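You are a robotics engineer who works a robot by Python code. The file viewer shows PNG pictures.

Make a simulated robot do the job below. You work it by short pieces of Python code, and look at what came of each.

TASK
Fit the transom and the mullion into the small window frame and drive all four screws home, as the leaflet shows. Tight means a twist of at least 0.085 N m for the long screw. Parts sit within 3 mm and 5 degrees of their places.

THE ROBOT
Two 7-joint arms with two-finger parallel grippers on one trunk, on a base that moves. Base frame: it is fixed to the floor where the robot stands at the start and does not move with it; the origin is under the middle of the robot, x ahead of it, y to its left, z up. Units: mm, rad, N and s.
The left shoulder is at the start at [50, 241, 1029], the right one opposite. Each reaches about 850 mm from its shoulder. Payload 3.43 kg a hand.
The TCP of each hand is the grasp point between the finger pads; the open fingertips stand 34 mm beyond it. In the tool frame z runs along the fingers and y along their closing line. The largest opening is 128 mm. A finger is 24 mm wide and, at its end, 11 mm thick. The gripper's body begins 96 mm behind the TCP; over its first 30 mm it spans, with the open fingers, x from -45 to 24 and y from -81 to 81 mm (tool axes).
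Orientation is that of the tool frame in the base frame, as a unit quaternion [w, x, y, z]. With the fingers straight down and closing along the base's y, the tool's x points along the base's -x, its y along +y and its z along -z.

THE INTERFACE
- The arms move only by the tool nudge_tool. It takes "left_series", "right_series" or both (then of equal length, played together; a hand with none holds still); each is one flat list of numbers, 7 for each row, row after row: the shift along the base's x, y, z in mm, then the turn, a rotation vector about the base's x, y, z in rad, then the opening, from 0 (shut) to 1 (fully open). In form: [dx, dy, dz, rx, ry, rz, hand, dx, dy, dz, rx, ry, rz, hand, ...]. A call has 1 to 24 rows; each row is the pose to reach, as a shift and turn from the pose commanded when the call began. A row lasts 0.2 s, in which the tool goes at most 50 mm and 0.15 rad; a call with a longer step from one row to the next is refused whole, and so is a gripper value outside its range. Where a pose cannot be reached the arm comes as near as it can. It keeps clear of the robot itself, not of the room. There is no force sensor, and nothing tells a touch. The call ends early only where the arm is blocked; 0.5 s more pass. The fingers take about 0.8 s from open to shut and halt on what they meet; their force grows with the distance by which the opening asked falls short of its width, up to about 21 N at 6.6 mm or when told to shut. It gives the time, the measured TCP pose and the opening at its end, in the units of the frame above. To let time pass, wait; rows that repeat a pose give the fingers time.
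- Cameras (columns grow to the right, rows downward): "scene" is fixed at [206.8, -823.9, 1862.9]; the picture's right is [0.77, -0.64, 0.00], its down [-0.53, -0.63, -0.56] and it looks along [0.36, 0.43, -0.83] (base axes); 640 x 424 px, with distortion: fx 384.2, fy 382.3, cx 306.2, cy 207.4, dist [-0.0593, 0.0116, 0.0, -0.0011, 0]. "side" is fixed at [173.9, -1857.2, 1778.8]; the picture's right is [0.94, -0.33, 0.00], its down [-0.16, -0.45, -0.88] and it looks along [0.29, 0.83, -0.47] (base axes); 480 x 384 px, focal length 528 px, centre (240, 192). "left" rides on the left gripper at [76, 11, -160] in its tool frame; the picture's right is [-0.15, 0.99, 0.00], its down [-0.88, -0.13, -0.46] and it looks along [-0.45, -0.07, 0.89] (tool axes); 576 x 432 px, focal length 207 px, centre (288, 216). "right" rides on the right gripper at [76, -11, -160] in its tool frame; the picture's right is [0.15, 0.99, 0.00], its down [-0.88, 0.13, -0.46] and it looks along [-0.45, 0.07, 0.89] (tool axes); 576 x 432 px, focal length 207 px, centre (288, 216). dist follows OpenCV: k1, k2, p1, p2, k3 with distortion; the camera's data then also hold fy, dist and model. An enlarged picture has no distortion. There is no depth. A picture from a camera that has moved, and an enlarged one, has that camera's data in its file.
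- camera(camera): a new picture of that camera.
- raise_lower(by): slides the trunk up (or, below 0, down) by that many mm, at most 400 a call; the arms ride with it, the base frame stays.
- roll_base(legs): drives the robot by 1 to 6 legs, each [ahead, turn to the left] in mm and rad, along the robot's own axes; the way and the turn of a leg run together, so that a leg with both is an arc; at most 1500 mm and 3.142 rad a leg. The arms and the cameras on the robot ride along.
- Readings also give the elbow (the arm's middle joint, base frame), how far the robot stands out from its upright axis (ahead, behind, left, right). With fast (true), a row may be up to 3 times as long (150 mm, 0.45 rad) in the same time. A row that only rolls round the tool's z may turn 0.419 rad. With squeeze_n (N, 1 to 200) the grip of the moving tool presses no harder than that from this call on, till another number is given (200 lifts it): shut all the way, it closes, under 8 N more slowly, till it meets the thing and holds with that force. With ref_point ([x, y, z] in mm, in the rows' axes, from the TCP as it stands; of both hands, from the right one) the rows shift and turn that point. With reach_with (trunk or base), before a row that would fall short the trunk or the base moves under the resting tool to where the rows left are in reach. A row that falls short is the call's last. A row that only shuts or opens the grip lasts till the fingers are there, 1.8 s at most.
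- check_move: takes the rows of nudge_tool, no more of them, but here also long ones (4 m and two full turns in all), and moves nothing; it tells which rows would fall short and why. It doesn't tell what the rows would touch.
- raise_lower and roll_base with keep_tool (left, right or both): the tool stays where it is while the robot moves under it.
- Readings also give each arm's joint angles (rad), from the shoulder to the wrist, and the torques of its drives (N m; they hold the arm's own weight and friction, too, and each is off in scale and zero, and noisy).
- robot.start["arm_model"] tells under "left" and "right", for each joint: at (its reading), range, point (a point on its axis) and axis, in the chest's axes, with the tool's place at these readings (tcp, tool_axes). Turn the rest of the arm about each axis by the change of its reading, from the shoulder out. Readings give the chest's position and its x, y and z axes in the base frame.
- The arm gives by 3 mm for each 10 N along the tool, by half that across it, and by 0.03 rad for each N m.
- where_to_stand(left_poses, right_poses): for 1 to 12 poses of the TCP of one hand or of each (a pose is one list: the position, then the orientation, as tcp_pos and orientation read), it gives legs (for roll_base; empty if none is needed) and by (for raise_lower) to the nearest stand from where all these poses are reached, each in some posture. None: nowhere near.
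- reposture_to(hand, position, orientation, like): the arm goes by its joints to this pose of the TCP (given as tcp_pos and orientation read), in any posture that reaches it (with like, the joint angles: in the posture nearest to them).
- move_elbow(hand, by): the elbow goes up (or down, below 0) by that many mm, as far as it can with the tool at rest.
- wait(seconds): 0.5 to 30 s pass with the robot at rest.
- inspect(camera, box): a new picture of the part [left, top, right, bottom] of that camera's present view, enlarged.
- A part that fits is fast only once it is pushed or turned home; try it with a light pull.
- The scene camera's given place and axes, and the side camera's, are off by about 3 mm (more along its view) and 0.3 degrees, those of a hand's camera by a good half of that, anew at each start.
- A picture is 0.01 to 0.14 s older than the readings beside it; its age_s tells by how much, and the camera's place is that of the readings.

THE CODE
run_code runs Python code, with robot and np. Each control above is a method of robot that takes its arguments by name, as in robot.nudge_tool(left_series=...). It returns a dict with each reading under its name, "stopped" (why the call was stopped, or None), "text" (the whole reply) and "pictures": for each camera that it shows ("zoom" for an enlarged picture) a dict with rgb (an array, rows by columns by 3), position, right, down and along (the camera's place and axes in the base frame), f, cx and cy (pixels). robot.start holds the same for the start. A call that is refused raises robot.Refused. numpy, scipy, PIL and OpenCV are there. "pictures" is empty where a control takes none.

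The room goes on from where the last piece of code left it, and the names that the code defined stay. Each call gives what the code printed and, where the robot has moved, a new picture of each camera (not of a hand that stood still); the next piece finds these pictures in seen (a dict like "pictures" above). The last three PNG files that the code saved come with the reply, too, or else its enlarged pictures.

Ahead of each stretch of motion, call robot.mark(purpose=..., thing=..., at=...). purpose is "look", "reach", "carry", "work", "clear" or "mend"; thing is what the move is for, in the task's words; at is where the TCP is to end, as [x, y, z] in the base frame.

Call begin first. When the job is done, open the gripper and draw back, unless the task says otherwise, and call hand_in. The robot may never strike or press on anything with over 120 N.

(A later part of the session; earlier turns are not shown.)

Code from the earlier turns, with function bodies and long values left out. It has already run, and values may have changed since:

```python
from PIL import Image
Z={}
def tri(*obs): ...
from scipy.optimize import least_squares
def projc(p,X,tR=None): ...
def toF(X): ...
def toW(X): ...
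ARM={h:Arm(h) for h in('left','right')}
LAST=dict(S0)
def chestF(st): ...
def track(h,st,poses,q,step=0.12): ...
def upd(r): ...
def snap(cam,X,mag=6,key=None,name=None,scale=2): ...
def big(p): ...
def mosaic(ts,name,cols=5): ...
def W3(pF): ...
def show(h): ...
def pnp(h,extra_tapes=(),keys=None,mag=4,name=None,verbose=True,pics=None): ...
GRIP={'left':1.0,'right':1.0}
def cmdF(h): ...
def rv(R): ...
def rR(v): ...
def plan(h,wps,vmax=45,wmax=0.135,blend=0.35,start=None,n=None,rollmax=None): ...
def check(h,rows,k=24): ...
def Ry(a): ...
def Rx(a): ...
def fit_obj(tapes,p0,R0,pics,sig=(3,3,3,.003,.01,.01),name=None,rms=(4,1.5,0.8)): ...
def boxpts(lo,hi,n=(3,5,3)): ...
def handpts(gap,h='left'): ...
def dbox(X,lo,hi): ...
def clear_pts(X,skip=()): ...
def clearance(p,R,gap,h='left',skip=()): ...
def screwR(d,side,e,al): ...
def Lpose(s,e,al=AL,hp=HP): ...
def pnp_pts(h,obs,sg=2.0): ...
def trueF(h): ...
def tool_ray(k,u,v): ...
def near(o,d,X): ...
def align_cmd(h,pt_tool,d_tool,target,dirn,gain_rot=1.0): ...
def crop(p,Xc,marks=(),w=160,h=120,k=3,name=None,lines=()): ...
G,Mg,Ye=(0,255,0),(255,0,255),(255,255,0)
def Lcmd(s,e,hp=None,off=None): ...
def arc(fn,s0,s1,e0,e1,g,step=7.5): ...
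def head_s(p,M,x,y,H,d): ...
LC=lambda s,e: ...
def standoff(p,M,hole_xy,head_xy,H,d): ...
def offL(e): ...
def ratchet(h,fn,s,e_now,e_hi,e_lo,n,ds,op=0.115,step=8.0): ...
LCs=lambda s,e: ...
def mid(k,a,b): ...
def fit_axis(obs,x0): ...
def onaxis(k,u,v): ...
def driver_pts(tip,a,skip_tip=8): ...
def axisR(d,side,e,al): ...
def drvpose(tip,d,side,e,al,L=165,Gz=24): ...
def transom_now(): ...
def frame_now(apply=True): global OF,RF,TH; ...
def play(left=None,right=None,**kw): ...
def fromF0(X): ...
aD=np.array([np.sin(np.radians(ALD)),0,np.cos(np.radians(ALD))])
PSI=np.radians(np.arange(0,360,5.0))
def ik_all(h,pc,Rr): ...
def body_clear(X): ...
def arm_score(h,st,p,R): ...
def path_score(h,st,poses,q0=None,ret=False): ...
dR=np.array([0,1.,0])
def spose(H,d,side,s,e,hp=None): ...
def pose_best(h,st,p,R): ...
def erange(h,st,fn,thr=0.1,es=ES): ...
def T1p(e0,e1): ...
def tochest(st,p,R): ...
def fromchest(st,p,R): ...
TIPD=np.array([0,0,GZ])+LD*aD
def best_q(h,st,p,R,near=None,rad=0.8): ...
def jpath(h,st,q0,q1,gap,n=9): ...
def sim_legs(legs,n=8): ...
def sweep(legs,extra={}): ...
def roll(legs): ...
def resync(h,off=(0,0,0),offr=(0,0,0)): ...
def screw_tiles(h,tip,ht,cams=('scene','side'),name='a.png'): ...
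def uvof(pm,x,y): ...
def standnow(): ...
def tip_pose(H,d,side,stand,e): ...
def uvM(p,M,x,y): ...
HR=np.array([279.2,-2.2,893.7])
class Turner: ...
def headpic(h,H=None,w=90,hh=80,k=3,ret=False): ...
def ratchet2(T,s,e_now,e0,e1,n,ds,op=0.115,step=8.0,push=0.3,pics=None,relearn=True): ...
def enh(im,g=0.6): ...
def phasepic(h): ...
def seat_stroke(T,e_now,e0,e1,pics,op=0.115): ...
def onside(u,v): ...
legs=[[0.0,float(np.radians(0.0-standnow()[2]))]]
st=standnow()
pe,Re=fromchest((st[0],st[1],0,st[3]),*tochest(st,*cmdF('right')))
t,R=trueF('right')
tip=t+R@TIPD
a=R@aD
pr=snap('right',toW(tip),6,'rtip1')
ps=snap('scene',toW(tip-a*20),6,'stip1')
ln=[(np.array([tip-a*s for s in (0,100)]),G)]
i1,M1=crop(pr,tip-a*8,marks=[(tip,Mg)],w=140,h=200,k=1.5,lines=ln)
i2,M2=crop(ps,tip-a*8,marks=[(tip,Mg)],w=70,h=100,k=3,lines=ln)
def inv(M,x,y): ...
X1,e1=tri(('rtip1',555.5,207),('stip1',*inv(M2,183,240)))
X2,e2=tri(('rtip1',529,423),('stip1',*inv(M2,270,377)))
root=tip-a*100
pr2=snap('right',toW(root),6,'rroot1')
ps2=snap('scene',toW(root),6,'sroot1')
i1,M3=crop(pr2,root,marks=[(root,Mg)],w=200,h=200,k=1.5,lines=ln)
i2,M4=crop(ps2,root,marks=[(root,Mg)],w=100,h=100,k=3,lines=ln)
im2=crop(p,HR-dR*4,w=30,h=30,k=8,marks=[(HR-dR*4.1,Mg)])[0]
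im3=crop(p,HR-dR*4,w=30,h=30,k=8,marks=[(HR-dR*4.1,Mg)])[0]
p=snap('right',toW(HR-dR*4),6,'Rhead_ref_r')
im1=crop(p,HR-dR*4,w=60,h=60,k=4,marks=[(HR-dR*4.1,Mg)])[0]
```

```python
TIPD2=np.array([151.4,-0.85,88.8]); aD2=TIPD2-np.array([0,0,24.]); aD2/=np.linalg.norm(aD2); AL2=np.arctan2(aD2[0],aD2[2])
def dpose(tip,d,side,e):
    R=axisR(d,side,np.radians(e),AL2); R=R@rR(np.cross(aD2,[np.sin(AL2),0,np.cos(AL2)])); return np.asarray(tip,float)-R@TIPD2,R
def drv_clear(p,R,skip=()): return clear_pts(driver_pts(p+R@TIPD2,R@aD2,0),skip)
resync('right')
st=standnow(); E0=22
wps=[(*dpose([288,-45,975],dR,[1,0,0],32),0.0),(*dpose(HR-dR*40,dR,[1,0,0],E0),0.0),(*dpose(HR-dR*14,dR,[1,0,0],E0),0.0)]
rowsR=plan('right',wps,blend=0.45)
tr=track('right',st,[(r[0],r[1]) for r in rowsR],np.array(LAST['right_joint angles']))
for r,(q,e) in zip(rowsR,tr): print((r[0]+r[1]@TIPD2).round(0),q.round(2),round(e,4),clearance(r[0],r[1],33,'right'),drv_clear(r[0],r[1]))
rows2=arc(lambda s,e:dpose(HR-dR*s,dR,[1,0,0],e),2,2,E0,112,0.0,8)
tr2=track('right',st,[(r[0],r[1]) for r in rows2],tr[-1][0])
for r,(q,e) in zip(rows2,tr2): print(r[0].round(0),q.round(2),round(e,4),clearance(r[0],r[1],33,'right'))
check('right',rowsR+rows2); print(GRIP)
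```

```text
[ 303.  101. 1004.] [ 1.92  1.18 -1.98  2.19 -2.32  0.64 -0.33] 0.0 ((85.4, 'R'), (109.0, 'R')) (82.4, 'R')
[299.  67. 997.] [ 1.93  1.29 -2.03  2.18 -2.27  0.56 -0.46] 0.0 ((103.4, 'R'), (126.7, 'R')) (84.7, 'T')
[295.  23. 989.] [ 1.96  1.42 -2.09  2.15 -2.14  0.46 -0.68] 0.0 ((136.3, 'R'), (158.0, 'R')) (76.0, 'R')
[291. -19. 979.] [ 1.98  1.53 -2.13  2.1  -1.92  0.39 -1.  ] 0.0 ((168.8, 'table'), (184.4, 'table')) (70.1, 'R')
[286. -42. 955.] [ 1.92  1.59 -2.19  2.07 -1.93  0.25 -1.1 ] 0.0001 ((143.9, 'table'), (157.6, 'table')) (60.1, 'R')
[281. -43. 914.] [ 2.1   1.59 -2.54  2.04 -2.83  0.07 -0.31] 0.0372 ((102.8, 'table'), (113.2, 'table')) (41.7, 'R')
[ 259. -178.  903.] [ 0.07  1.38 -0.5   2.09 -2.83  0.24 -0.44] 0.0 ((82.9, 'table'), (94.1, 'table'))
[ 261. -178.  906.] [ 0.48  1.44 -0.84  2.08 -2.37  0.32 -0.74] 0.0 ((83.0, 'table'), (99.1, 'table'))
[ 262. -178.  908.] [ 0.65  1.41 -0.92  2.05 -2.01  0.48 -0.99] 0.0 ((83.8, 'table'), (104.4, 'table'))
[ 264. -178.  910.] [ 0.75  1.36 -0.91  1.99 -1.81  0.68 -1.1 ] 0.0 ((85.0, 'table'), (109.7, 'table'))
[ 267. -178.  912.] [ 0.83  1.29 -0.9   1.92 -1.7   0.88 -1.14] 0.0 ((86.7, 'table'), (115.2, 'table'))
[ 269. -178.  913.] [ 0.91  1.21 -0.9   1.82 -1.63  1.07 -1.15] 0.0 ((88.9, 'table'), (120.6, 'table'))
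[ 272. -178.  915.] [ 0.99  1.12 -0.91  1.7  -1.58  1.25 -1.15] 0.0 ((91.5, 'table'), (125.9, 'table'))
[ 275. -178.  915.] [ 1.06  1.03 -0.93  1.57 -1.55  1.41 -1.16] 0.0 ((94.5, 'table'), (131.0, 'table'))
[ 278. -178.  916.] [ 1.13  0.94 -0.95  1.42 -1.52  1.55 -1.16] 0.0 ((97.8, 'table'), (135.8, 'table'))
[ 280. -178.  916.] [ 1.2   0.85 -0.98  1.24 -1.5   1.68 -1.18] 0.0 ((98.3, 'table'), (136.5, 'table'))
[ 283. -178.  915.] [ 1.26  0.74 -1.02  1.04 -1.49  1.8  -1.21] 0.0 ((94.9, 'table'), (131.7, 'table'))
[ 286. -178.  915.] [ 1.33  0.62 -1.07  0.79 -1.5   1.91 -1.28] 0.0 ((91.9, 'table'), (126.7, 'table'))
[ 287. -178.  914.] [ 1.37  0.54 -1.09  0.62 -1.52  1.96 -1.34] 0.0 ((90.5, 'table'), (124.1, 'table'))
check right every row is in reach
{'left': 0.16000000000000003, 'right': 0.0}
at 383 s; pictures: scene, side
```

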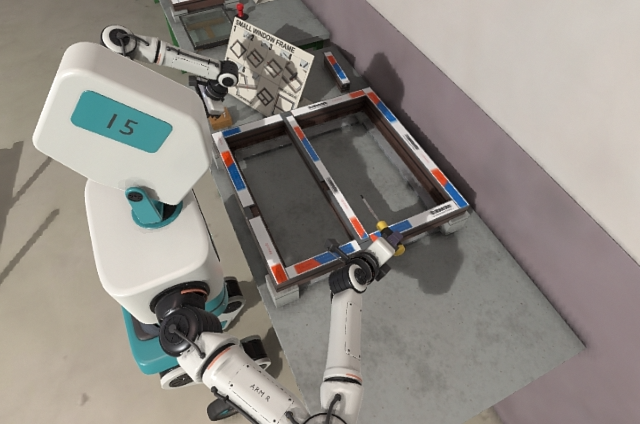

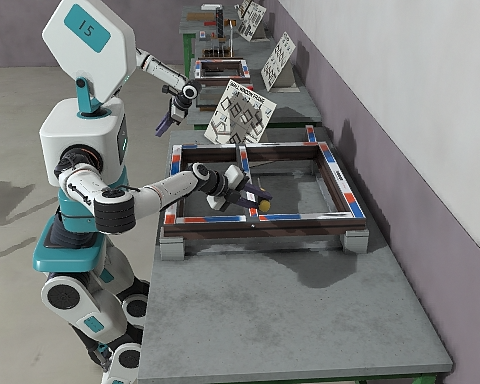

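```python
for e in (15,25,40,70,105):
    Q,m,E=arm_score('right',st,*dpose(HR-dR*3,dR,[1,0,0],e))
    print('e',e,Q.shape)
    for b in range(Q.shape[0]) if Q.ndim==3 else []:
        pass
    Qf=Q.reshape(-1,7); mf=m.ravel()
    for i in np.where(mf>0.05)[0]:
        if (i//Q.shape[1] if Q.shape[0]==len(PSI) else i%len(PSI))%2==0: print('   ',Qf[i].round(2),mf[i].round(2))
```

```text
[-0.01 -0.01  0.54  2.05 -2.11  1.15 -2.37] 0.39
    [ 0.07 -0.13  0.64  2.05 -2.17  1.28 -2.46] 0.26
    [ 1.73 -0.17  2.46  2.05  2.7   1.86  2.21] 0.1
    [-1.06  2.51 -0.16  2.05 -0.99 -1.25 -1.6 ] 0.06
    [-1.04  2.36 -0.08  2.05 -1.04 -1.12 -1.69] 0.11
    [-1.03  2.22  0.01  2.05 -1.09 -0.98 -1.77] 0.12
    [-1.05  2.07  0.12  2.05 -1.13 -0.85 -1.86] 0.11
    [-1.06  2.51 -0.16  2.05  2.15  1.25  1.54] 0.06
    [-1.04  2.36 -0.08  2.05  2.1   1.12  1.45] 0.11
    [-1.03  2.22  0.01  2.05  2.05  0.98  1.37] 0.12
    [-1.05  2.07  0.12  2.05  2.02  0.85  1.29] 0.11
e 25 (4, 72, 7)
    [ 1.74  1.44 -2.31  2.08 -0.62 -0.28 -2.49] 0.25
    [-0.05  1.33 -0.35  2.08  0.42 -0.24  2.54] 0.22
    [-0.17  1.19 -0.15  2.08  0.77 -0.33  2.09] 0.28
    [-0.2   1.04 -0.03  2.08  0.93 -0.45  1.83] 0.36
    [-0.2   0.89  0.06  2.08  1.   -0.57  1.65] 0.43
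    [-0.18  0.74  0.14  2.08  1.03 -0.7   1.51] 0.43
    [-0.14  0.6   0.21  2.08  1.03 -0.83  1.4 ] 0.43
    [-0.1   0.45  0.28  2.08  1.   -0.96  1.3 ] 0.43
    [-0.05  0.31  0.35  2.08  0.97 -1.09  1.2 ] 0.43
    [ 0.01  0.17  0.43  2.08  0.93 -1.22  1.1 ] 0.43
    [ 0.07  0.04  0.52  2.08  0.87 -1.34  1.  ] 0.43
    [ 0.15 -0.08  0.61  2.08  0.8  -1.45  0.9 ] 0.32
    [ 0.25 -0.2   0.71  2.08  0.73 -1.56  0.79] 0.05
    [ 1.72 -0.32  2.29  2.08 -0.49 -1.77 -0.68] 0.08
    [ 1.83 -0.21  2.41  2.08 -0.59 -1.7  -0.81] 0.15
    [ 1.74  1.44 -2.31  2.08  2.52  0.28  0.65] 0.25
    [-0.05  1.33 -0.35  2.08 -2.72  0.24 -0.6 ] 0.14
    [-0.17  1.19 -0.15  2.08 -2.37  0.33 -1.05] 0.28
    [-0.2   1.04 -0.03  2.08 -2.21  0.45 -1.32] 0.36
    [-0.2   0.89  0.06  2.08 -2.14  0.57 -1.49] 0.43
    [-0.18  0.74  0.14  2.08 -2.11  0.7  -1.63] 0.43
    [-0.14  0.6   0.21  2.08 -2.12  0.83 -1.74] 0.43
    [-0.1   0.45  0.28  2.08 -2.14  0.96 -1.84] 0.43
    [-0.05  0.31  0.35  2.08 -2.17  1.09 -1.94] 0.43
    [ 0.01  0.17  0.43  2.08 -2.22  1.22 -2.04] 0.43
    [ 0.07  0.04  0.52  2.08 -2.27  1.34 -2.14] 0.43
    [ 0.15 -0.08  0.61  2.08 -2.34  1.45 -2.24] 0.32
    [ 0.25 -0.2   0.71  2.08 -2.41  1.56 -2.35] 0.05
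    [ 1.72 -0.32  2.29  2.08  2.66  1.77  2.46] 0.08
    [ 1.83 -0.21  2.41  2.08  2.55  1.7   2.33] 0.15
    [-0.88  2.42 -0.14  2.08 -1.02 -0.9  -1.55] 0.15
    [-0.86  2.27 -0.07  2.08 -1.03 -0.77 -1.66] 0.29
    [-0.85  2.12  0.02  2.08 -1.02 -0.64 -1.78] 0.3
    [-0.88  1.97  0.13  2.08 -0.97 -0.51 -1.93] 0.27
    [-0.98  1.83  0.32  2.08 -0.87 -0.39 -2.15] 0.17
    [-0.88  2.42 -0.14  2.08  2.12  0.9   1.59] 0.15
    [-0.86  2.27 -0.07  2.08  2.11  0.77  1.48] 0.29
    [-0.85  2.12  0.02  2.08  2.12  0.64  1.36] 0.3
    [-0.88  1.97  0.13  2.08  2.17  0.51  1.21] 0.27
    [-0.98  1.83  0.32  2.08  2.28  0.39  0.99] 0.17
e 40 (4, 72, 7)
    [ 1.43  1.45 -1.78  2.05  1.06 -0.36  2.29] 0.3
    [ 0.47  1.39 -0.72  2.05  1.12 -0.5   2.13] 0.4
    [ 0.16  1.27 -0.33  2.05  1.14 -0.63  2.01] 0.46
    [ 0.06  1.12 -0.15  2.05  1.13 -0.77  1.91] 0.46
    [ 0.04  0.98 -0.03  2.05  1.1  -0.91  1.82] 0.46
    [ 0.04  0.83  0.06  2.05  1.06 -1.04  1.73] 0.46
    [ 0.06  0.68  0.14  2.05  1.01 -1.17  1.64] 0.46
    [ 0.09  0.54  0.22  2.05  0.96 -1.3   1.56] 0.46
    [ 0.13  0.4   0.29  2.05  0.89 -1.42  1.46] 0.46
    [ 0.19  0.26  0.37  2.05  0.81 -1.53  1.36] 0.46
    [ 0.25  0.12  0.45  2.05  0.72 -1.64  1.25] 0.37
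    [ 0.32 -0.01  0.54  2.05  0.62 -1.73  1.13] 0.28
    [ 0.4  -0.13  0.64  2.05  0.51 -1.81  1.  ] 0.19
    [ 0.49 -0.24  0.76  2.05  0.39 -1.88  0.86] 0.13
    [ 1.96 -0.27  2.35  2.05 -0.86 -1.46 -0.55] 0.13
    [ 2.06 -0.17  2.46  2.05 -0.93 -1.35 -0.65] 0.1
    [ 1.43  1.45 -1.78  2.05 -2.08  0.36 -0.85] 0.3
    [ 0.47  1.39 -0.72  2.05 -2.02  0.5  -1.02] 0.4
    [ 0.16  1.27 -0.33  2.05 -2.    0.63 -1.14] 0.46
    [ 0.06  1.12 -0.15  2.05 -2.01  0.77 -1.24] 0.46
    [ 0.04  0.98 -0.03  2.05 -2.04  0.91 -1.33] 0.46
    [ 0.04  0.83  0.06  2.05 -2.08  1.04 -1.41] 0.46
    [ 0.06  0.68  0.14  2.05 -2.13  1.17 -1.5 ] 0.46
    [ 0.09  0.54  0.22  2.05 -2.18  1.3  -1.59] 0.46
    [ 0.13  0.4   0.29  2.05 -2.25  1.42 -1.68] 0.46
    [ 0.19  0.26  0.37  2.05 -2.33  1.53 -1.78] 0.46
    [ 0.25  0.12  0.45  2.05 -2.42  1.64 -1.89] 0.37
    [ 0.32 -0.01  0.54  2.05 -2.52  1.73 -2.01] 0.28
    [ 0.4  -0.13  0.64  2.05 -2.63  1.81 -2.14] 0.19
    [ 0.49 -0.24  0.76  2.05 -2.76  1.88 -2.28] 0.11
    [ 1.96 -0.27  2.35  2.05  2.28  1.46  2.59] 0.13
    [ 2.06 -0.17  2.46  2.05  2.21  1.35  2.5 ] 0.1
    [-0.73  2.5  -0.17  2.05 -1.13 -0.55 -1.2 ] 0.06
    [-0.7   2.36 -0.09  2.05 -1.09 -0.42 -1.34] 0.21
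    [-0.69  2.21 -0.    2.05 -0.97 -0.28 -1.57] 0.25
    [-0.71  2.07  0.1   2.05 -0.59 -0.18 -2.05] 0.17
    [-0.98  1.79  0.55  2.05  0.86 -0.24  2.59] 0.17
    [-0.73  2.5  -0.17  2.05  2.01  0.55  1.94] 0.06
    [-0.7   2.36 -0.09  2.05  2.05  0.42  1.8 ] 0.21
    [-0.69  2.21 -0.    2.05  2.18  0.28  1.57] 0.25
    [-0.71  2.07  0.1   2.05  2.55  0.18  1.09] 0.17
    [-0.98  1.79  0.55  2.05 -2.28  0.24 -0.55] 0.17
e 70 (4, 72, 7)
    [ 2.06  1.12 -2.31  1.71  2.01 -0.78  1.87] 0.26
    [ 1.79  1.18 -1.94  1.71  1.86 -0.9   1.93] 0.62
    [ 1.44  1.2  -1.5   1.71  1.73 -1.03  1.97] 0.77
    [ 1.1   1.17 -1.07  1.71  1.61 -1.17  1.98] 0.8
    [ 0.87  1.09 -0.74  1.71  1.5  -1.3   1.98] 0.71
    [ 0.72  0.98 -0.5   1.71  1.39 -1.43  1.96] 0.57
    [ 0.63  0.86 -0.31  1.71  1.28 -1.56  1.93] 0.44
    [ 0.59  0.74 -0.16  1.71  1.16 -1.69  1.89] 0.32
    [ 0.57  0.61 -0.04  1.71  1.04 -1.81  1.82] 0.2
    [ 0.58  0.48  0.08  1.71  0.91 -1.92  1.75] 0.09
    [ 2.03 -0.28  2.27  1.71 -1.51 -1.28  0.17] 0.12
    [ 2.13 -0.19  2.41  1.71 -1.62 -1.15  0.17] 0.15
    [ 2.06  1.12 -2.31  1.71 -1.13  0.78 -1.27] 0.26
    [ 1.79  1.18 -1.94  1.71 -1.28  0.9  -1.21] 0.62
    [ 1.44  1.2  -1.5   1.71 -1.41  1.03 -1.17] 0.77
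    [ 1.1   1.17 -1.07  1.71 -1.53  1.17 -1.16] 0.8
    [ 0.87  1.09 -0.74  1.71 -1.64  1.3  -1.16] 0.71
    [ 0.72  0.98 -0.5   1.71 -1.75  1.43 -1.18] 0.57
    [ 0.63  0.86 -0.31  1.71 -1.86  1.56 -1.21] 0.44
    [ 0.59  0.74 -0.16  1.71 -1.98  1.69 -1.26] 0.32
    [ 0.57  0.61 -0.04  1.71 -2.1   1.81 -1.32] 0.2
    [ 0.58  0.48  0.08  1.71 -2.24  1.92 -1.4 ] 0.09
    [-0.75  2.37  0.21  1.71  2.75 -0.5   1.38] 0.11
    [-0.81  2.24  0.37  1.71  2.45 -0.57  1.61] 0.32
    [-0.91  2.13  0.57  1.71  2.2  -0.66  1.77] 0.24
    [-1.08  2.03  0.84  1.71  2.01 -0.78  1.87] 0.07
    [-0.73  2.49  0.08  1.71 -0.02  0.47 -2.04] 0.07
    [-0.75  2.37  0.21  1.71 -0.39  0.5  -1.76] 0.2
    [-0.81  2.24  0.37  1.71 -0.69  0.57 -1.54] 0.32
    [-0.91  2.13  0.57  1.71 -0.94  0.66 -1.38] 0.24
    [-1.08  2.03  0.84  1.71 -1.13  0.78 -1.27] 0.07
e 105 (4, 72, 7)
    [ 1.86  0.61 -2.4   0.9   2.63 -1.47  1.64] 0.16
    [ 1.79  0.66 -2.21  0.9   2.47 -1.51  1.71] 0.36
    [ 1.71  0.69 -2.    0.9   2.31 -1.56  1.76] 0.44
    [ 1.62  0.72 -1.78  0.9   2.16 -1.62  1.81] 0.38
    [ 1.52  0.72 -1.55  0.9   2.   -1.69  1.85] 0.32
    [ 1.42  0.71 -1.33  0.9   1.85 -1.76  1.87] 0.24
    [ 1.33  0.69 -1.12  0.9   1.7  -1.84  1.89] 0.17
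    [ 1.25  0.65 -0.91  0.9   1.54 -1.92  1.89] 0.09
    [ 1.61 -0.16  1.75  0.9  -1.56 -1.91  0.93] 0.1
    [ 1.68 -0.14  1.92  0.9  -1.71 -1.83  0.94] 0.18
    [ 1.75 -0.11  2.09  0.9  -1.87 -1.76  0.95] 0.25
    [ 1.81 -0.06  2.25  0.9  -2.02 -1.68  0.98] 0.32
    [ 1.86 -0.01  2.41  0.9  -2.17 -1.62  1.02] 0.16
    [ 1.86  0.61 -2.4   0.9  -0.51  1.47 -1.5 ] 0.16
    [ 1.79  0.66 -2.21  0.9  -0.67  1.51 -1.44] 0.36
    [ 1.71  0.69 -2.    0.9  -0.83  1.56 -1.38] 0.44
    [ 1.62  0.72 -1.78  0.9  -0.99  1.62 -1.33] 0.38
    [ 1.52  0.72 -1.55  0.9  -1.14  1.69 -1.29] 0.32
    [ 1.42  0.71 -1.33  0.9  -1.29  1.76 -1.27] 0.24
    [ 1.33  0.69 -1.12  0.9  -1.44  1.84 -1.25] 0.17
    [ 1.25  0.65 -0.91  0.9  -1.6   1.92 -1.25] 0.09
    [ 1.61 -0.16  1.75  0.9   1.58  1.91 -2.21] 0.1
    [ 1.68 -0.14  1.92  0.9   1.43  1.83 -2.2 ] 0.18
    [ 1.75 -0.11  2.09  0.9   1.28  1.76 -2.19] 0.25
    [ 1.81 -0.06  2.25  0.9   1.12  1.68 -2.16] 0.32
    [ 1.86 -0.01  2.41  0.9   0.97  1.62 -2.12] 0.16
at 383 s; pictures: none, as the robot has not moved
```

```python
def jpathD(h,st,q0,q1,n=11):
    c,Rc=chestF(st)
    for s in np.linspace(0,1,n):
        t,R,pts,_=ARM[h].fk(np.array(q0)*(1-s)+np.array(q1)*s,True); p=Rc@t+c; Rr=Rc@R
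        print((p+Rr@TIPD2).round(0),(Rr@aD2).round(2),'el',(Rc@pts[3]+c).round(0),clearance(p,Rr,33,h),drv_clear(p,Rr))
q0=np.array(LAST['right_joint angles'])
for s_,z_ in ((40,0),(50,40)):
    pp,Rp=dpose(HR-dR*s_+[0,0,z_],dR,[1,0,0],22)
    q1,m=best_q('right',st,pp,Rp,near=[-0.2,0.95,0.03,2.08,-2.16,0.5,-1.42],rad=0.4); print(q1.round(2),m)
    jpathD('right',st,q0,q1)
```

```text
[-0.29  0.94  0.15  2.01 -1.89  0.46 -1.74] 0.32404370199805543
[ 304.  112. 1009.] [-0.    1.   -0.02] el [ -62. -398. 1191.] ((84.6, 'R'), (107.5, 'R')) (86.9, 'R')
[ 280.  143. 1000.] [-0.11  0.99 -0.01] el [ -50. -394. 1165.] ((65.6, 'R'), (87.2, 'R')) (76.1, 'R')
[259. 166. 998.] [-0.2   0.98  0.02] el [ -44. -391. 1135.] ((54.0, 'R'), (74.2, 'R')) (68.5, 'R')
[245. 180. 999.] [-0.26  0.96  0.05] el [ -45. -388. 1103.] ((49.5, 'R'), (64.8, 'R')) (62.7, 'R')
[ 239.  182. 1001.] [-0.3   0.95  0.09] el [ -53. -385. 1071.] ((45.7, 'R'), (58.6, 'R')) (58.0, 'R')
[ 240.  174. 1001.] [-0.3   0.94  0.12] el [ -69. -383. 1041.] ((40.4, 'R'), (52.6, 'R')) (52.4, 'R')
[248. 153. 996.] [-0.29  0.95  0.14] el [ -92. -381. 1013.] ((31.9, 'R'), (49.8, 'R')) (47.0, 'R')
[260. 121. 983.] [-0.24  0.96  0.14] el [-121. -380.  991.] ((31.3, 'R'), (56.0, 'R')) (41.1, 'R')
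[271.  78. 961.] [-0.18  0.98  0.12] el [-156. -379.  976.] ((65.3, 'R'), (89.9, 'R')) (35.2, 'R')
[279.  23. 930.] [-0.09  0.99  0.08] el [-194. -379.  968.] ((106.1, 'table'), (106.9, 'table')) (17.4, 'R')
[279. -42. 894.] [0. 1. 0.] el [-235. -378.  969.] ((83.0, 'table'), (88.1, 'table')) (41.0, 'R')
[-0.27  0.92  0.27  2.05 -1.86  0.6  -1.72] 0.32562410888405213
[ 304.  112. 1009.] [-0.    1.   -0.02] el [ -62. -398. 1191.] ((84.6, 'R'), (107.5, 'R')) (86.9, 'R')
[ 281.  144. 1005.] [-0.11  0.99 -0.01] el [ -49. -394. 1165.] ((70.1, 'R'), (91.4, 'R')) (81.0, 'R')
[ 261.  168. 1007.] [-0.19  0.98  0.01] el [ -42. -390. 1136.] ((63.6, 'R'), (82.9, 'R')) (78.1, 'R')
[ 247.  181. 1012.] [-0.25  0.97  0.04] el [ -43. -387. 1104.] ((63.7, 'R'), (78.6, 'R')) (77.0, 'R')
[ 241.  183. 1018.] [-0.29  0.95  0.08] el [ -50. -384. 1072.] ((64.2, 'R'), (77.0, 'R')) (76.7, 'R')
[ 242.  173. 1022.] [-0.3   0.95  0.11] el [ -66. -382. 1041.] ((63.1, 'R'), (75.1, 'R')) (75.4, 'R')
[ 250.  150. 1021.] [-0.28  0.95  0.13] el [ -88. -380. 1014.] ((58.7, 'R'), (75.8, 'R')) (73.5, 'R')
[ 262.  116. 1011.] [-0.24  0.96  0.13] el [-117. -378.  991.] ((60.1, 'R'), (80.7, 'R')) (70.8, 'R')
[273.  70. 993.] [-0.17  0.98  0.12] el [-152. -377.  974.] ((82.5, 'R'), (107.0, 'R')) (66.4, 'R')
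[280.  14. 966.] [-0.09  0.99  0.07] el [-191. -377.  966.] ((133.5, 'R'), (143.7, 'table')) (53.5, 'R')
[279. -52. 934.] [0. 1. 0.] el [-232. -376.  966.] ((123.0, 'table'), (128.1, 'table')) (56.0, 'R')
at 383 s; pictures: none, as the robot has not moved
```

```python
Q,m,E=arm_score('right',st,*cmdF('right'))
for b in range(4):
    for i in range(0,72,2):
        if m[b,i]>0.05 and Q[b,i,5]>0 and Q[b,i,4]<0: print(Q[b,i].round(2),m[b,i].round(2),E[i].round(0))
```

```text
[ 2.21  1.05 -2.32  2.19 -2.42  0.54 -0.08] 0.24 [ -59. -385. 1237.]
[ 1.93  1.14 -1.99  2.19 -2.33  0.65 -0.28] 0.33 [ -60. -397. 1193.]
[ 1.56  1.17 -1.57  2.19 -2.28  0.77 -0.44] 0.33 [ -61. -401. 1148.]
[ 1.2   1.14 -1.15  2.19 -2.27  0.89 -0.58] 0.33 [ -61. -397. 1103.]
[ 0.92  1.05 -0.82  2.19 -2.27  1.01 -0.7 ] 0.33 [ -60. -385. 1059.]
[ 0.74  0.93 -0.58  2.19 -2.29  1.13 -0.82] 0.33 [ -59. -366. 1017.]
[ 0.63  0.8  -0.41  2.19 -2.32  1.25 -0.93] 0.33 [ -57. -340.  980.]
[ 0.56  0.65 -0.28  2.19 -2.37  1.36 -1.05] 0.33 [ -54. -308.  948.]
[ 0.52  0.51 -0.17  2.19 -2.43  1.47 -1.16] 0.33 [ -51. -271.  922.]
[ 0.5   0.35 -0.08  2.19 -2.5   1.57 -1.29] 0.33 [ -48. -229.  902.]
[ 0.49  0.2   0.01  2.19 -2.58  1.66 -1.42] 0.29 [ -44. -185.  890.]
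[ 0.5   0.05  0.09  2.19 -2.67  1.73 -1.55] 0.19 [ -41. -140.  886.]
[ 0.52 -0.1   0.18  2.19 -2.77  1.8  -1.7 ] 0.09 [-37. -95. 890.]
[-0.75  2.21  0.58  2.19 -2.58  0.45  0.18] 0.29 [ -57. -366. 1279.]
[-0.93  2.09  0.82  2.19 -2.42  0.54 -0.08] 0.22 [ -59. -385. 1237.]
at 383 s; pictures: none, as the robot has not moved
```

```python
robot.mark(purpose='carry',thing='screwdriver to the right side screw',at=W3(dpose(HR-dR*14,dR,[1,0,0],E0)[0]))
r=upd(robot.move_elbow(hand='right',by=-185)); show('right'); print(r['text'][:300])
pnp('right'); resync('right'); st=standnow()
rowsR=plan('right',wps,blend=0.45)
tr=track('right',st,[(r[0],r[1]) for r in rowsR+rows2],np.array(LAST['right_joint angles']))
for r,(q,e) in zip(rowsR+rows2,tr): print((r[0]+r[1]@TIPD2).round(0),q.round(2),round(e,4),drv_clear(r[0],r[1]))
check('right',rowsR+rows2)
```

```text
right t=385.3 pos [ 285.6  -62.2 1021.6] gap 32.7 q [ 0.71  0.91 -0.53  2.19 -2.29  1.16 -0.84] elbow [ -56. -362. 1009.] | meas-cmd [-0.7 -0.9 -0. ] [ 0.002 -0.     0.001] tq [10.21, 3.53, 6.28, 2.25, -0.48, -1.09, -0.01] chest [184.8, -282.9, 1149.3]
t: 385.3
left_tcp_pos: [537.0, 173.1, 976.2]
left_orientation: [-0.269, 0.079, 0.938, 0.206]
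left_finger_gap: 20.4
left_joint angles: [-0.194, 2.093, -0.154, 1.936, 1.833, -1.756, 0.377]
left_joint torques: [6.05, 9.47, 4.24, -1.77, 0.01, -0.71, 0.16]
left_elbow: [407.6, 189.0, 1296.4]
right_tcp_pos
pnp right N 547 med 0.05 pn [-1.54  1.81 -2.38] [-0.001  0.002  0.002] sd [0.25 0.18 0.34] [0.002 0.001 0.001]
   true [ 286.39  -61.35 1021.6 ] true-meas [ 0.84  0.84 -0.  ] [-0.001  0.001 -0.   ] true-cmd [ 0.11 -0.07 -0.  ] [0.001 0.001 0.   ]
[ 303.  101. 1004.] [ 0.68  0.95 -0.51  2.19 -2.27  1.12 -0.86] 0.0 (82.4, 'R')
[299.  67. 997.] [ 0.57  1.07 -0.44  2.18 -2.19  0.99 -0.92] 0.0 (84.8, 'T')
[295.  23. 989.] [ 0.4   1.25 -0.34  2.15 -2.06  0.78 -1.  ] 0.0 (76.1, 'R')
[291. -19. 979.] [ 0.18  1.46 -0.26  2.1  -1.9   0.52 -1.1 ] 0.0 (70.1, 'R')
[286. -42. 955.] [-0.01  1.62 -0.29  2.07 -2.    0.19 -1.  ] 0.0001 (60.1, 'R')
[281. -43. 914.] [-0.29  1.49 -0.13  2.04 -2.83  0.1  -0.37] 0.0001 (41.7, 'R')
[279. -28. 894.] [-0.23  1.33 -0.2   2.04 -2.83  0.13 -0.53] 0.0 (26.7, 'R')
[279. -16. 894.] [-0.18  1.3  -0.24  2.06 -2.83  0.17 -0.55] 0.0 (14.9, 'R')
[279.  -4. 894.] [-0.    1.35 -0.41  2.09 -2.73  0.25 -0.56] 0.0 (2.9, 'R')
[279.  -4. 894.] [ 0.36  1.42 -0.72  2.08 -2.33  0.33 -0.79] 0.0 (2.9, 'R')
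[279.  -4. 894.] [ 0.55  1.4  -0.81  2.05 -2.    0.5  -1.01] 0.0 (2.9, 'R')
[279.  -4. 894.] [ 0.65  1.35 -0.81  1.99 -1.82  0.7  -1.11] 0.0 (2.9, 'R')
[279.  -4. 894.] [ 0.74  1.27 -0.8   1.92 -1.72  0.91 -1.14] 0.0 (2.9, 'R')
[279.  -4. 894.] [ 0.83  1.19 -0.8   1.82 -1.66  1.11 -1.15] 0.0 (2.9, 'R')
[279.  -4. 894.] [ 0.92  1.1  -0.82  1.7  -1.62  1.28 -1.16] 0.0 (2.9, 'R')
[279.  -4. 894.] [ 1.01  1.01 -0.84  1.57 -1.58  1.44 -1.16] 0.0 (2.9, 'R')
[279.  -4. 894.] [ 1.09  0.92 -0.88  1.42 -1.56  1.58 -1.16] 0.0 (2.9, 'R')
[279.  -4. 894.] [ 1.16  0.83 -0.91  1.24 -1.55  1.71 -1.18] 0.0 (2.9, 'R')
[279.  -4. 894.] [ 1.23  0.73 -0.95  1.04 -1.54  1.83 -1.21] 0.0 (2.9, 'R')
[279.  -4. 894.] [ 1.31  0.61 -1.    0.79 -1.55  1.93 -1.28] 0.0 (2.9, 'R')
[279.  -4. 894.] [ 1.36  0.53 -1.04  0.62 -1.56  1.98 -1.34] 0.0 (2.9, 'R')
check right every row is in reach
at 385 s; pictures: scene, side, 756_zoom.png, 757_zoom.png, 758_zoom.png
```

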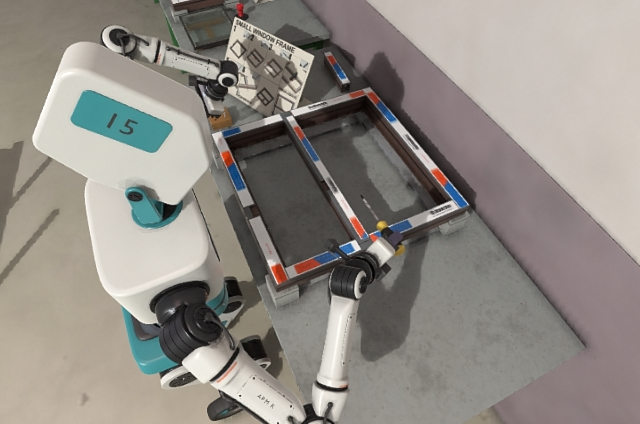

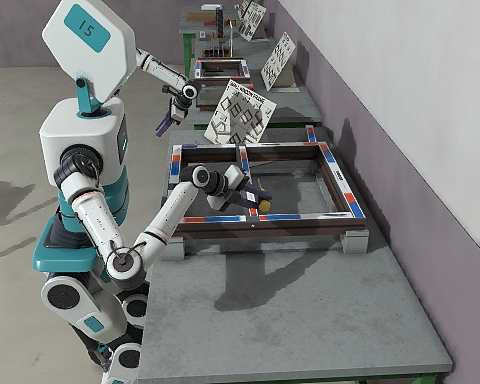

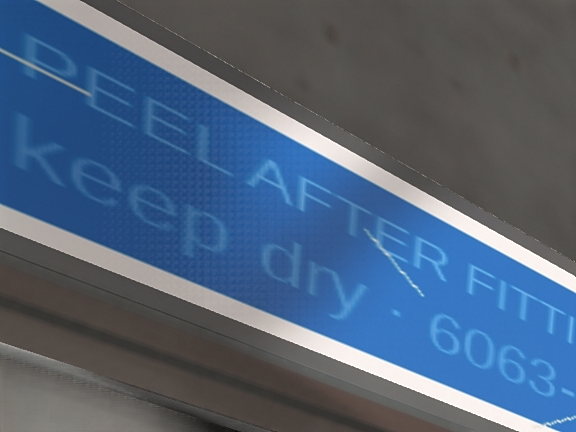

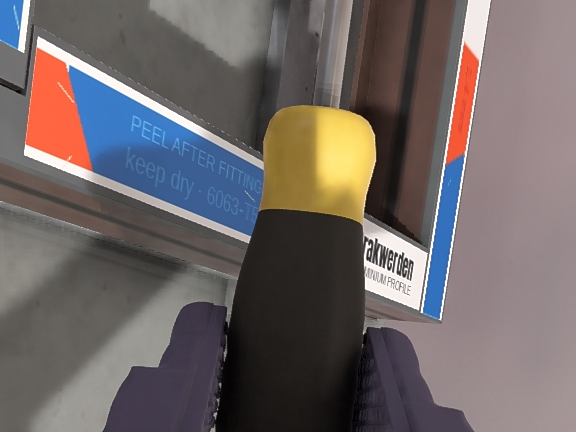

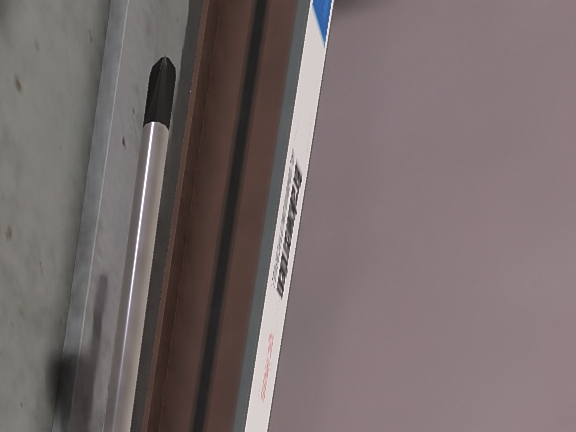

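```python
wps=[(*dpose([288,-45,975],dR,[1,0,0],38),0.0),(*dpose(HR-dR*42,dR,[1,0,0],35),0.0),(*dpose(HR-dR*16,dR,[1,0,0],32),0.0)]
rowsR=plan('right',wps,blend=0.45,vmax=38)
r=play(right=rowsR); show('right'); pnp('right')
def tipnow():
    t,R=trueF('right'); return t+R@TIPD2,R@aD2
def bitpics(H,d,name='a.png',cams=('right','scene','side'),s=4.1):
    tip,a=tipnow(); ims=[]; Xc=H-d*s
    for c in cams:
        p=snap(c,toW((Xc+tip)/2),6,'bp_'+c)
        k={'right':1.3,'left':2.0}.get(c,4.0); ims.append(enh(crop(p,(Xc+tip)/2,w=240/k,h=260/k,k=k,marks=[(tip,G),(Xc,Mg)])[0])[:519,:479])
    mosaic(ims,name,len(ims)); print('tip-H',(tip-H).round(2),'axis',a.round(3))
bitpics(HR,dR)
```

```text
right t=388.1 pos [ 261.6 -192.5  905.9] gap 32.7 q [ 0.01  1.37 -0.33  2.05 -2.16  0.34 -1.03] elbow [-180. -427. 1080.] | meas-cmd [ 1.1 -0.2  0.5] [0. 0. 0.] tq [7.36, 8.28, 6.92, 1.93, -0.05, -1.25, -0.02] chest [184.8, -282.9, 1149.2]
pnp right N 294 med 0.08 pn [ 0.56  2.04 -0.37] [-0.004 -0.     0.002] sd [1.18 0.81 0.56] [0.001 0.001 0.002]
   true [ 262.95 -191.76  906.25] true-meas [1.34 0.76 0.35] [-0.002 -0.001  0.001] true-cmd [2.48 0.57 0.9 ] [-0.002 -0.001  0.001]
tip-H [  2.34 -15.44   0.52] axis [-0.001  1.    -0.002]
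at 388 s; pictures: scene, right, side, a.png
```

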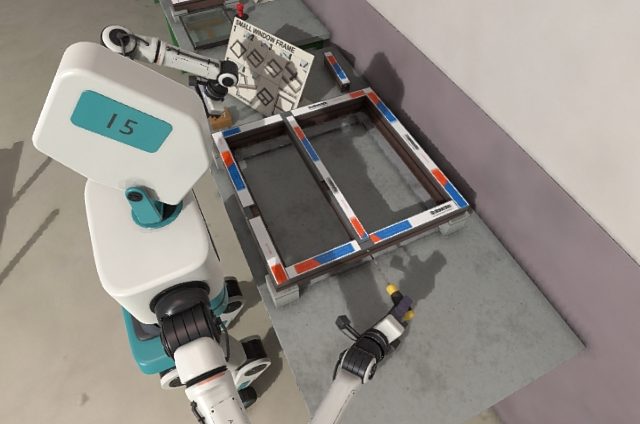

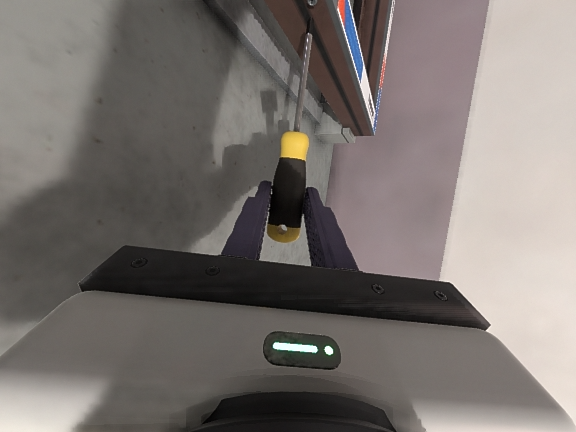

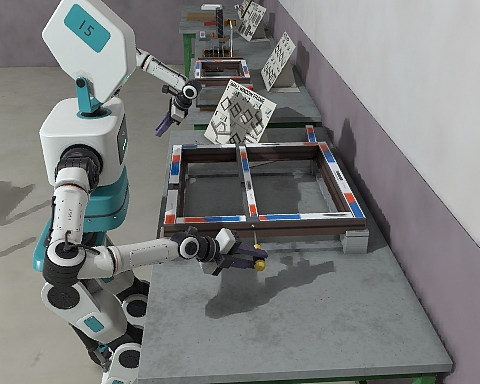

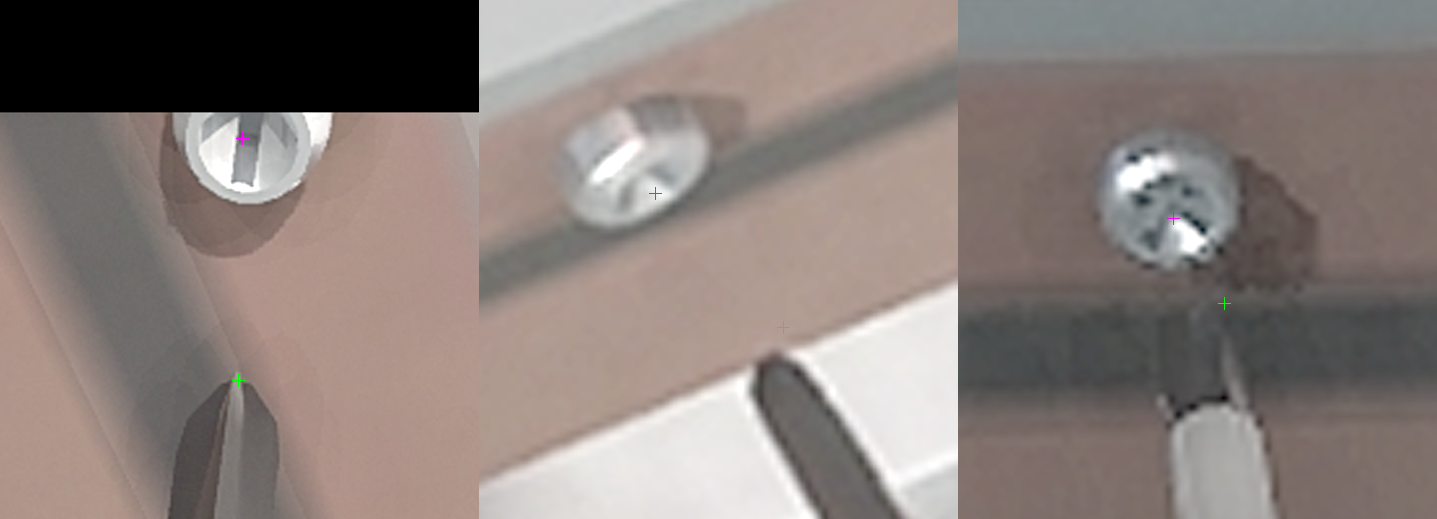

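```python
def relfit(H,d,obs,s=4.1,sig=2.0):
    """obs: (cam, head xy, point xy, back along driver) in tile pixels of bitpics"""
    tip,a=tipnow(); Xc=H-d*s
    def res(x):
        r=[]
        for c,hxy,txy,back in obs:
            k={'right':1.3,'left':2.0}.get(c,4.0); p=Z['bp_'+c]
            r+=list((k*(projc(p,toW(tip+x-a*back))-projc(p,toW(Xc)))-(np.array(txy)-np.array(hxy)))/3.0)
        return np.concatenate([r,x/sig])
    sol=least_squares(res,np.zeros(3)); sd=np.sqrt(np.diag(np.linalg.inv(sol.jac.T@sol.jac)))
    print('corr',sol.x.round(2),'sd',sd.round(2),'res',(sol.fun[:-3]*3).round(0),'tip-H',(tip+sol.x-H).round(2)); return tip+sol.x
tipm=relfit(HR,dR,[('right',(249,143),(237,378),0),('scene',(172,188),(295,355),0),('side',(214,209),(1209-958,420),15.2)])
p=Z['bp_scene']; tip,a=tipnow()
Image.fromarray(enh(crop(p,tip-a*10,w=100,h=100,k=4,marks=[(tipm,G),(tipm-a*15.2,G),(HR-dR*4.1,Mg)])[0])).save('a.png')
Image.fromarray(enh(big('bp_right'))).save('b.png')
```

```text
corr [-2.24 -1.9   0.98] sd [0.15 0.19 0.19] res [ 5.  4. -9. -1.  3.  4.] tip-H [  0.1  -17.35   1.5 ]
at 388 s; pictures: a.png, b.png
```

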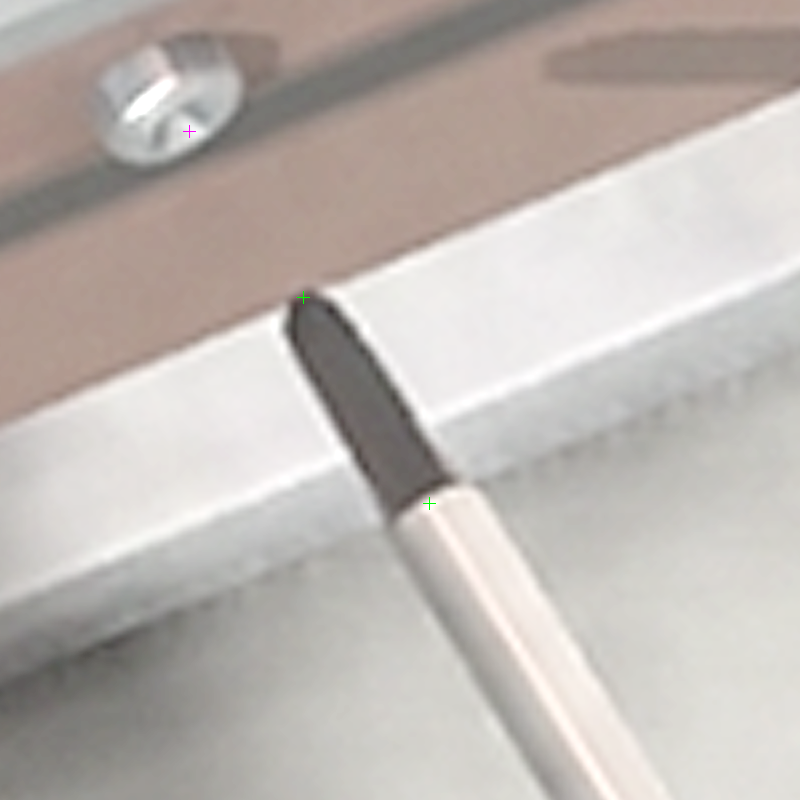

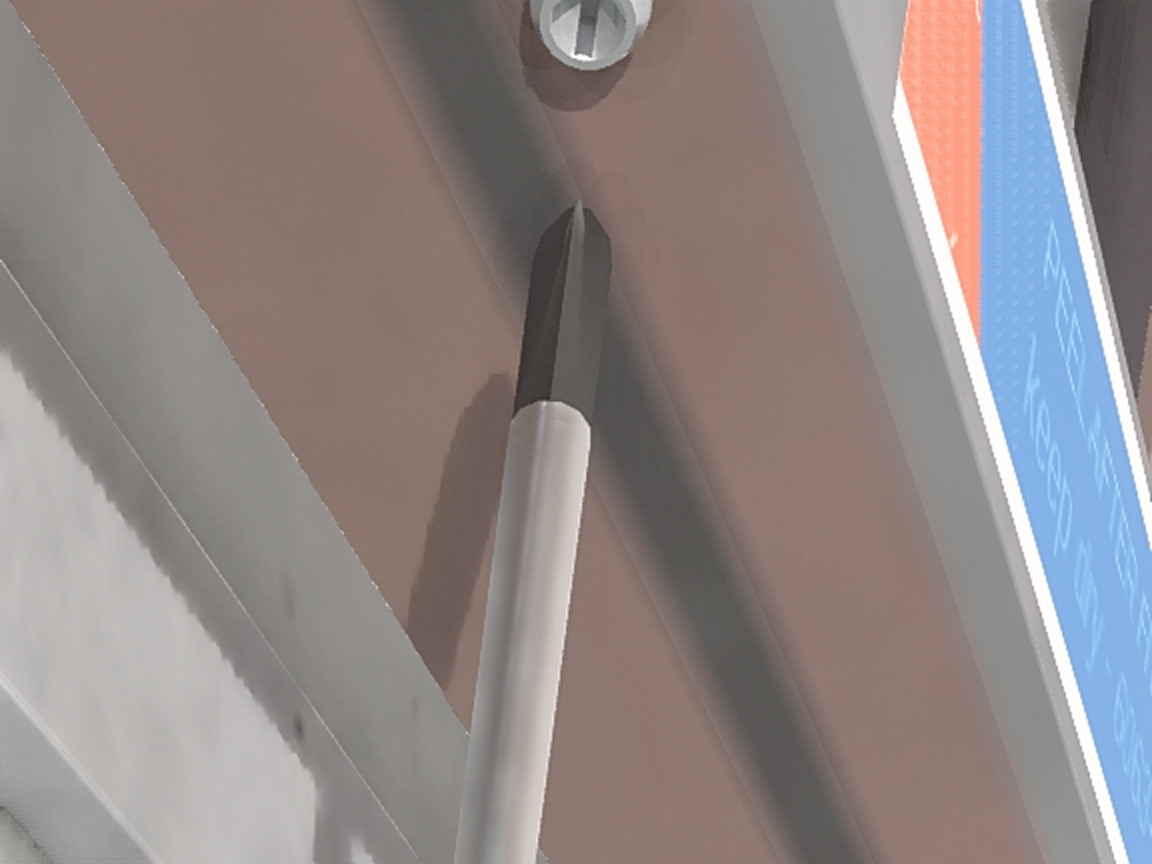

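```python
pc,Rc_=cmdF('right'); OFFD=tipm-(pc+Rc_@TIPD2); OFFD[2]-=0.2; print(OFFD)
def DR_(s,e): return dpose(HR-dR*s-OFFD,dR,[1,0,0],e)
robot.mark(purpose='work',thing='right side screw, tighten with the screwdriver',at=W3(DR_(0,32)[0]))
r=play(right=plan('right',[(*DR_(4.5,32),0.0)],vmax=6)); show('right'); pnp('right',verbose=False); bitpics(HR,dR)
```

```text
[ 0.103 -1.347  1.296]
right t=389.3 pos [ 261.  -180.   904.8] gap 32.7 q [ 0.01  1.32 -0.31  2.08 -2.23  0.39 -1.  ] elbow [-183. -423. 1064.] | meas-cmd [ 0.6 -0.6  0.7] [0. 0. 0.] tq [6.78, 8.05, 7.22, 2.6, -0.06, -1.21, 0.03] chest [184.8, -282.9, 1149.2]
tip-H [ 1.76 -3.95 -1.06] axis [-0.002  1.    -0.004]
at 389 s; pictures: scene, right, side, a.png
```

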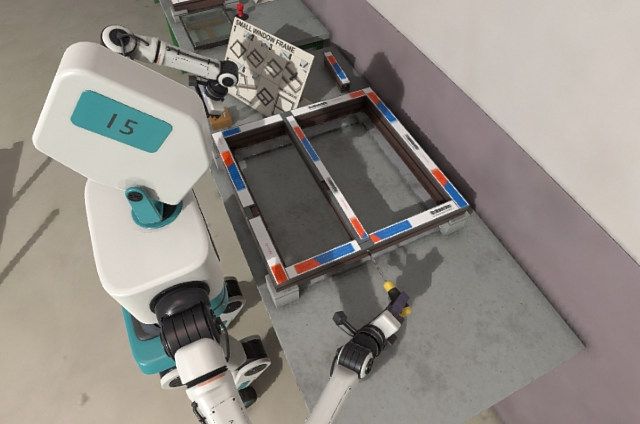

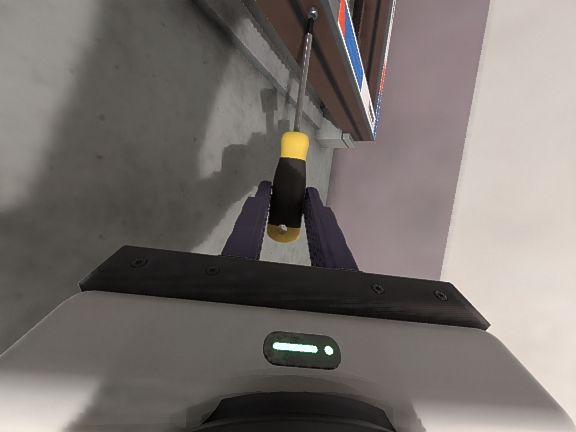

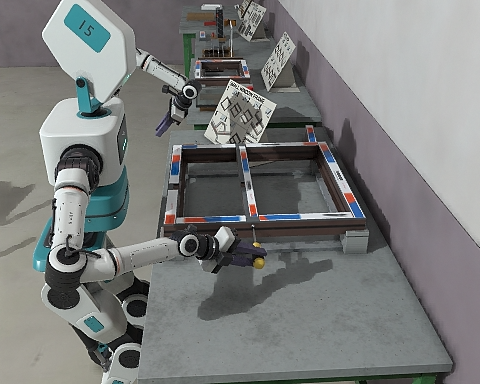

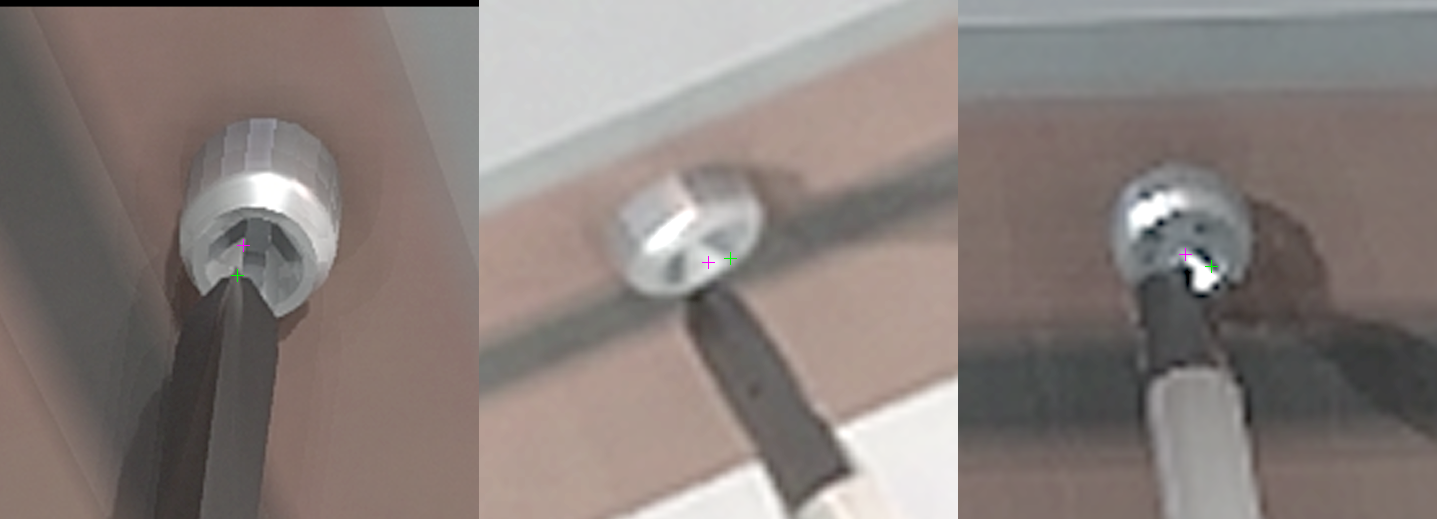

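```python
tipm=relfit(HR,dR,[('right',(255,262),(236,276),0),('scene',(218,249),(222,289),0),('side',(225,245),(236,383),15.2)])
pc,Rc_=cmdF('right'); print(tipm-(pc+Rc_@TIPD2))
```

```text
corr [-2.82 -1.98  0.79] sd [0.15 0.19 0.19] res [ 3.  5. -5. -7. -4.  5.] tip-H [-1.05 -5.93 -0.27]
[-0.952 -2.776  1.026]
at 389 s; pictures: none, as the robot has not moved
```

```python
OFFD=np.array([-1.0,-2.5,0.8])
r=play(right=plan('right',[(*DR_(4.3,32),0.0),(*DR_(-0.7,32),0.0)],vmax=2.5)); show('right'); pnp('right',verbose=False); bitpics(HR,dR)
```

```text
right t=390.5 pos [ 262.  -175.7  905.3] gap 32.7 q [ 0.04  1.3  -0.32  2.08 -2.23  0.42 -1.  ] elbow [-183. -422. 1059.] | meas-cmd [ 0.5 -2.6  0.7] [-0.001 -0.001  0.002] tq [7.07, 6.35, 6.4, 4.81, 0.24, -1.98, 0.03] chest [184.4, -283.6, 1149.3]
tip-H [ 1.33  0.08 -0.93] axis [-0.002  1.    -0.004]
at 390 s; pictures: scene, right, side, a.png
```

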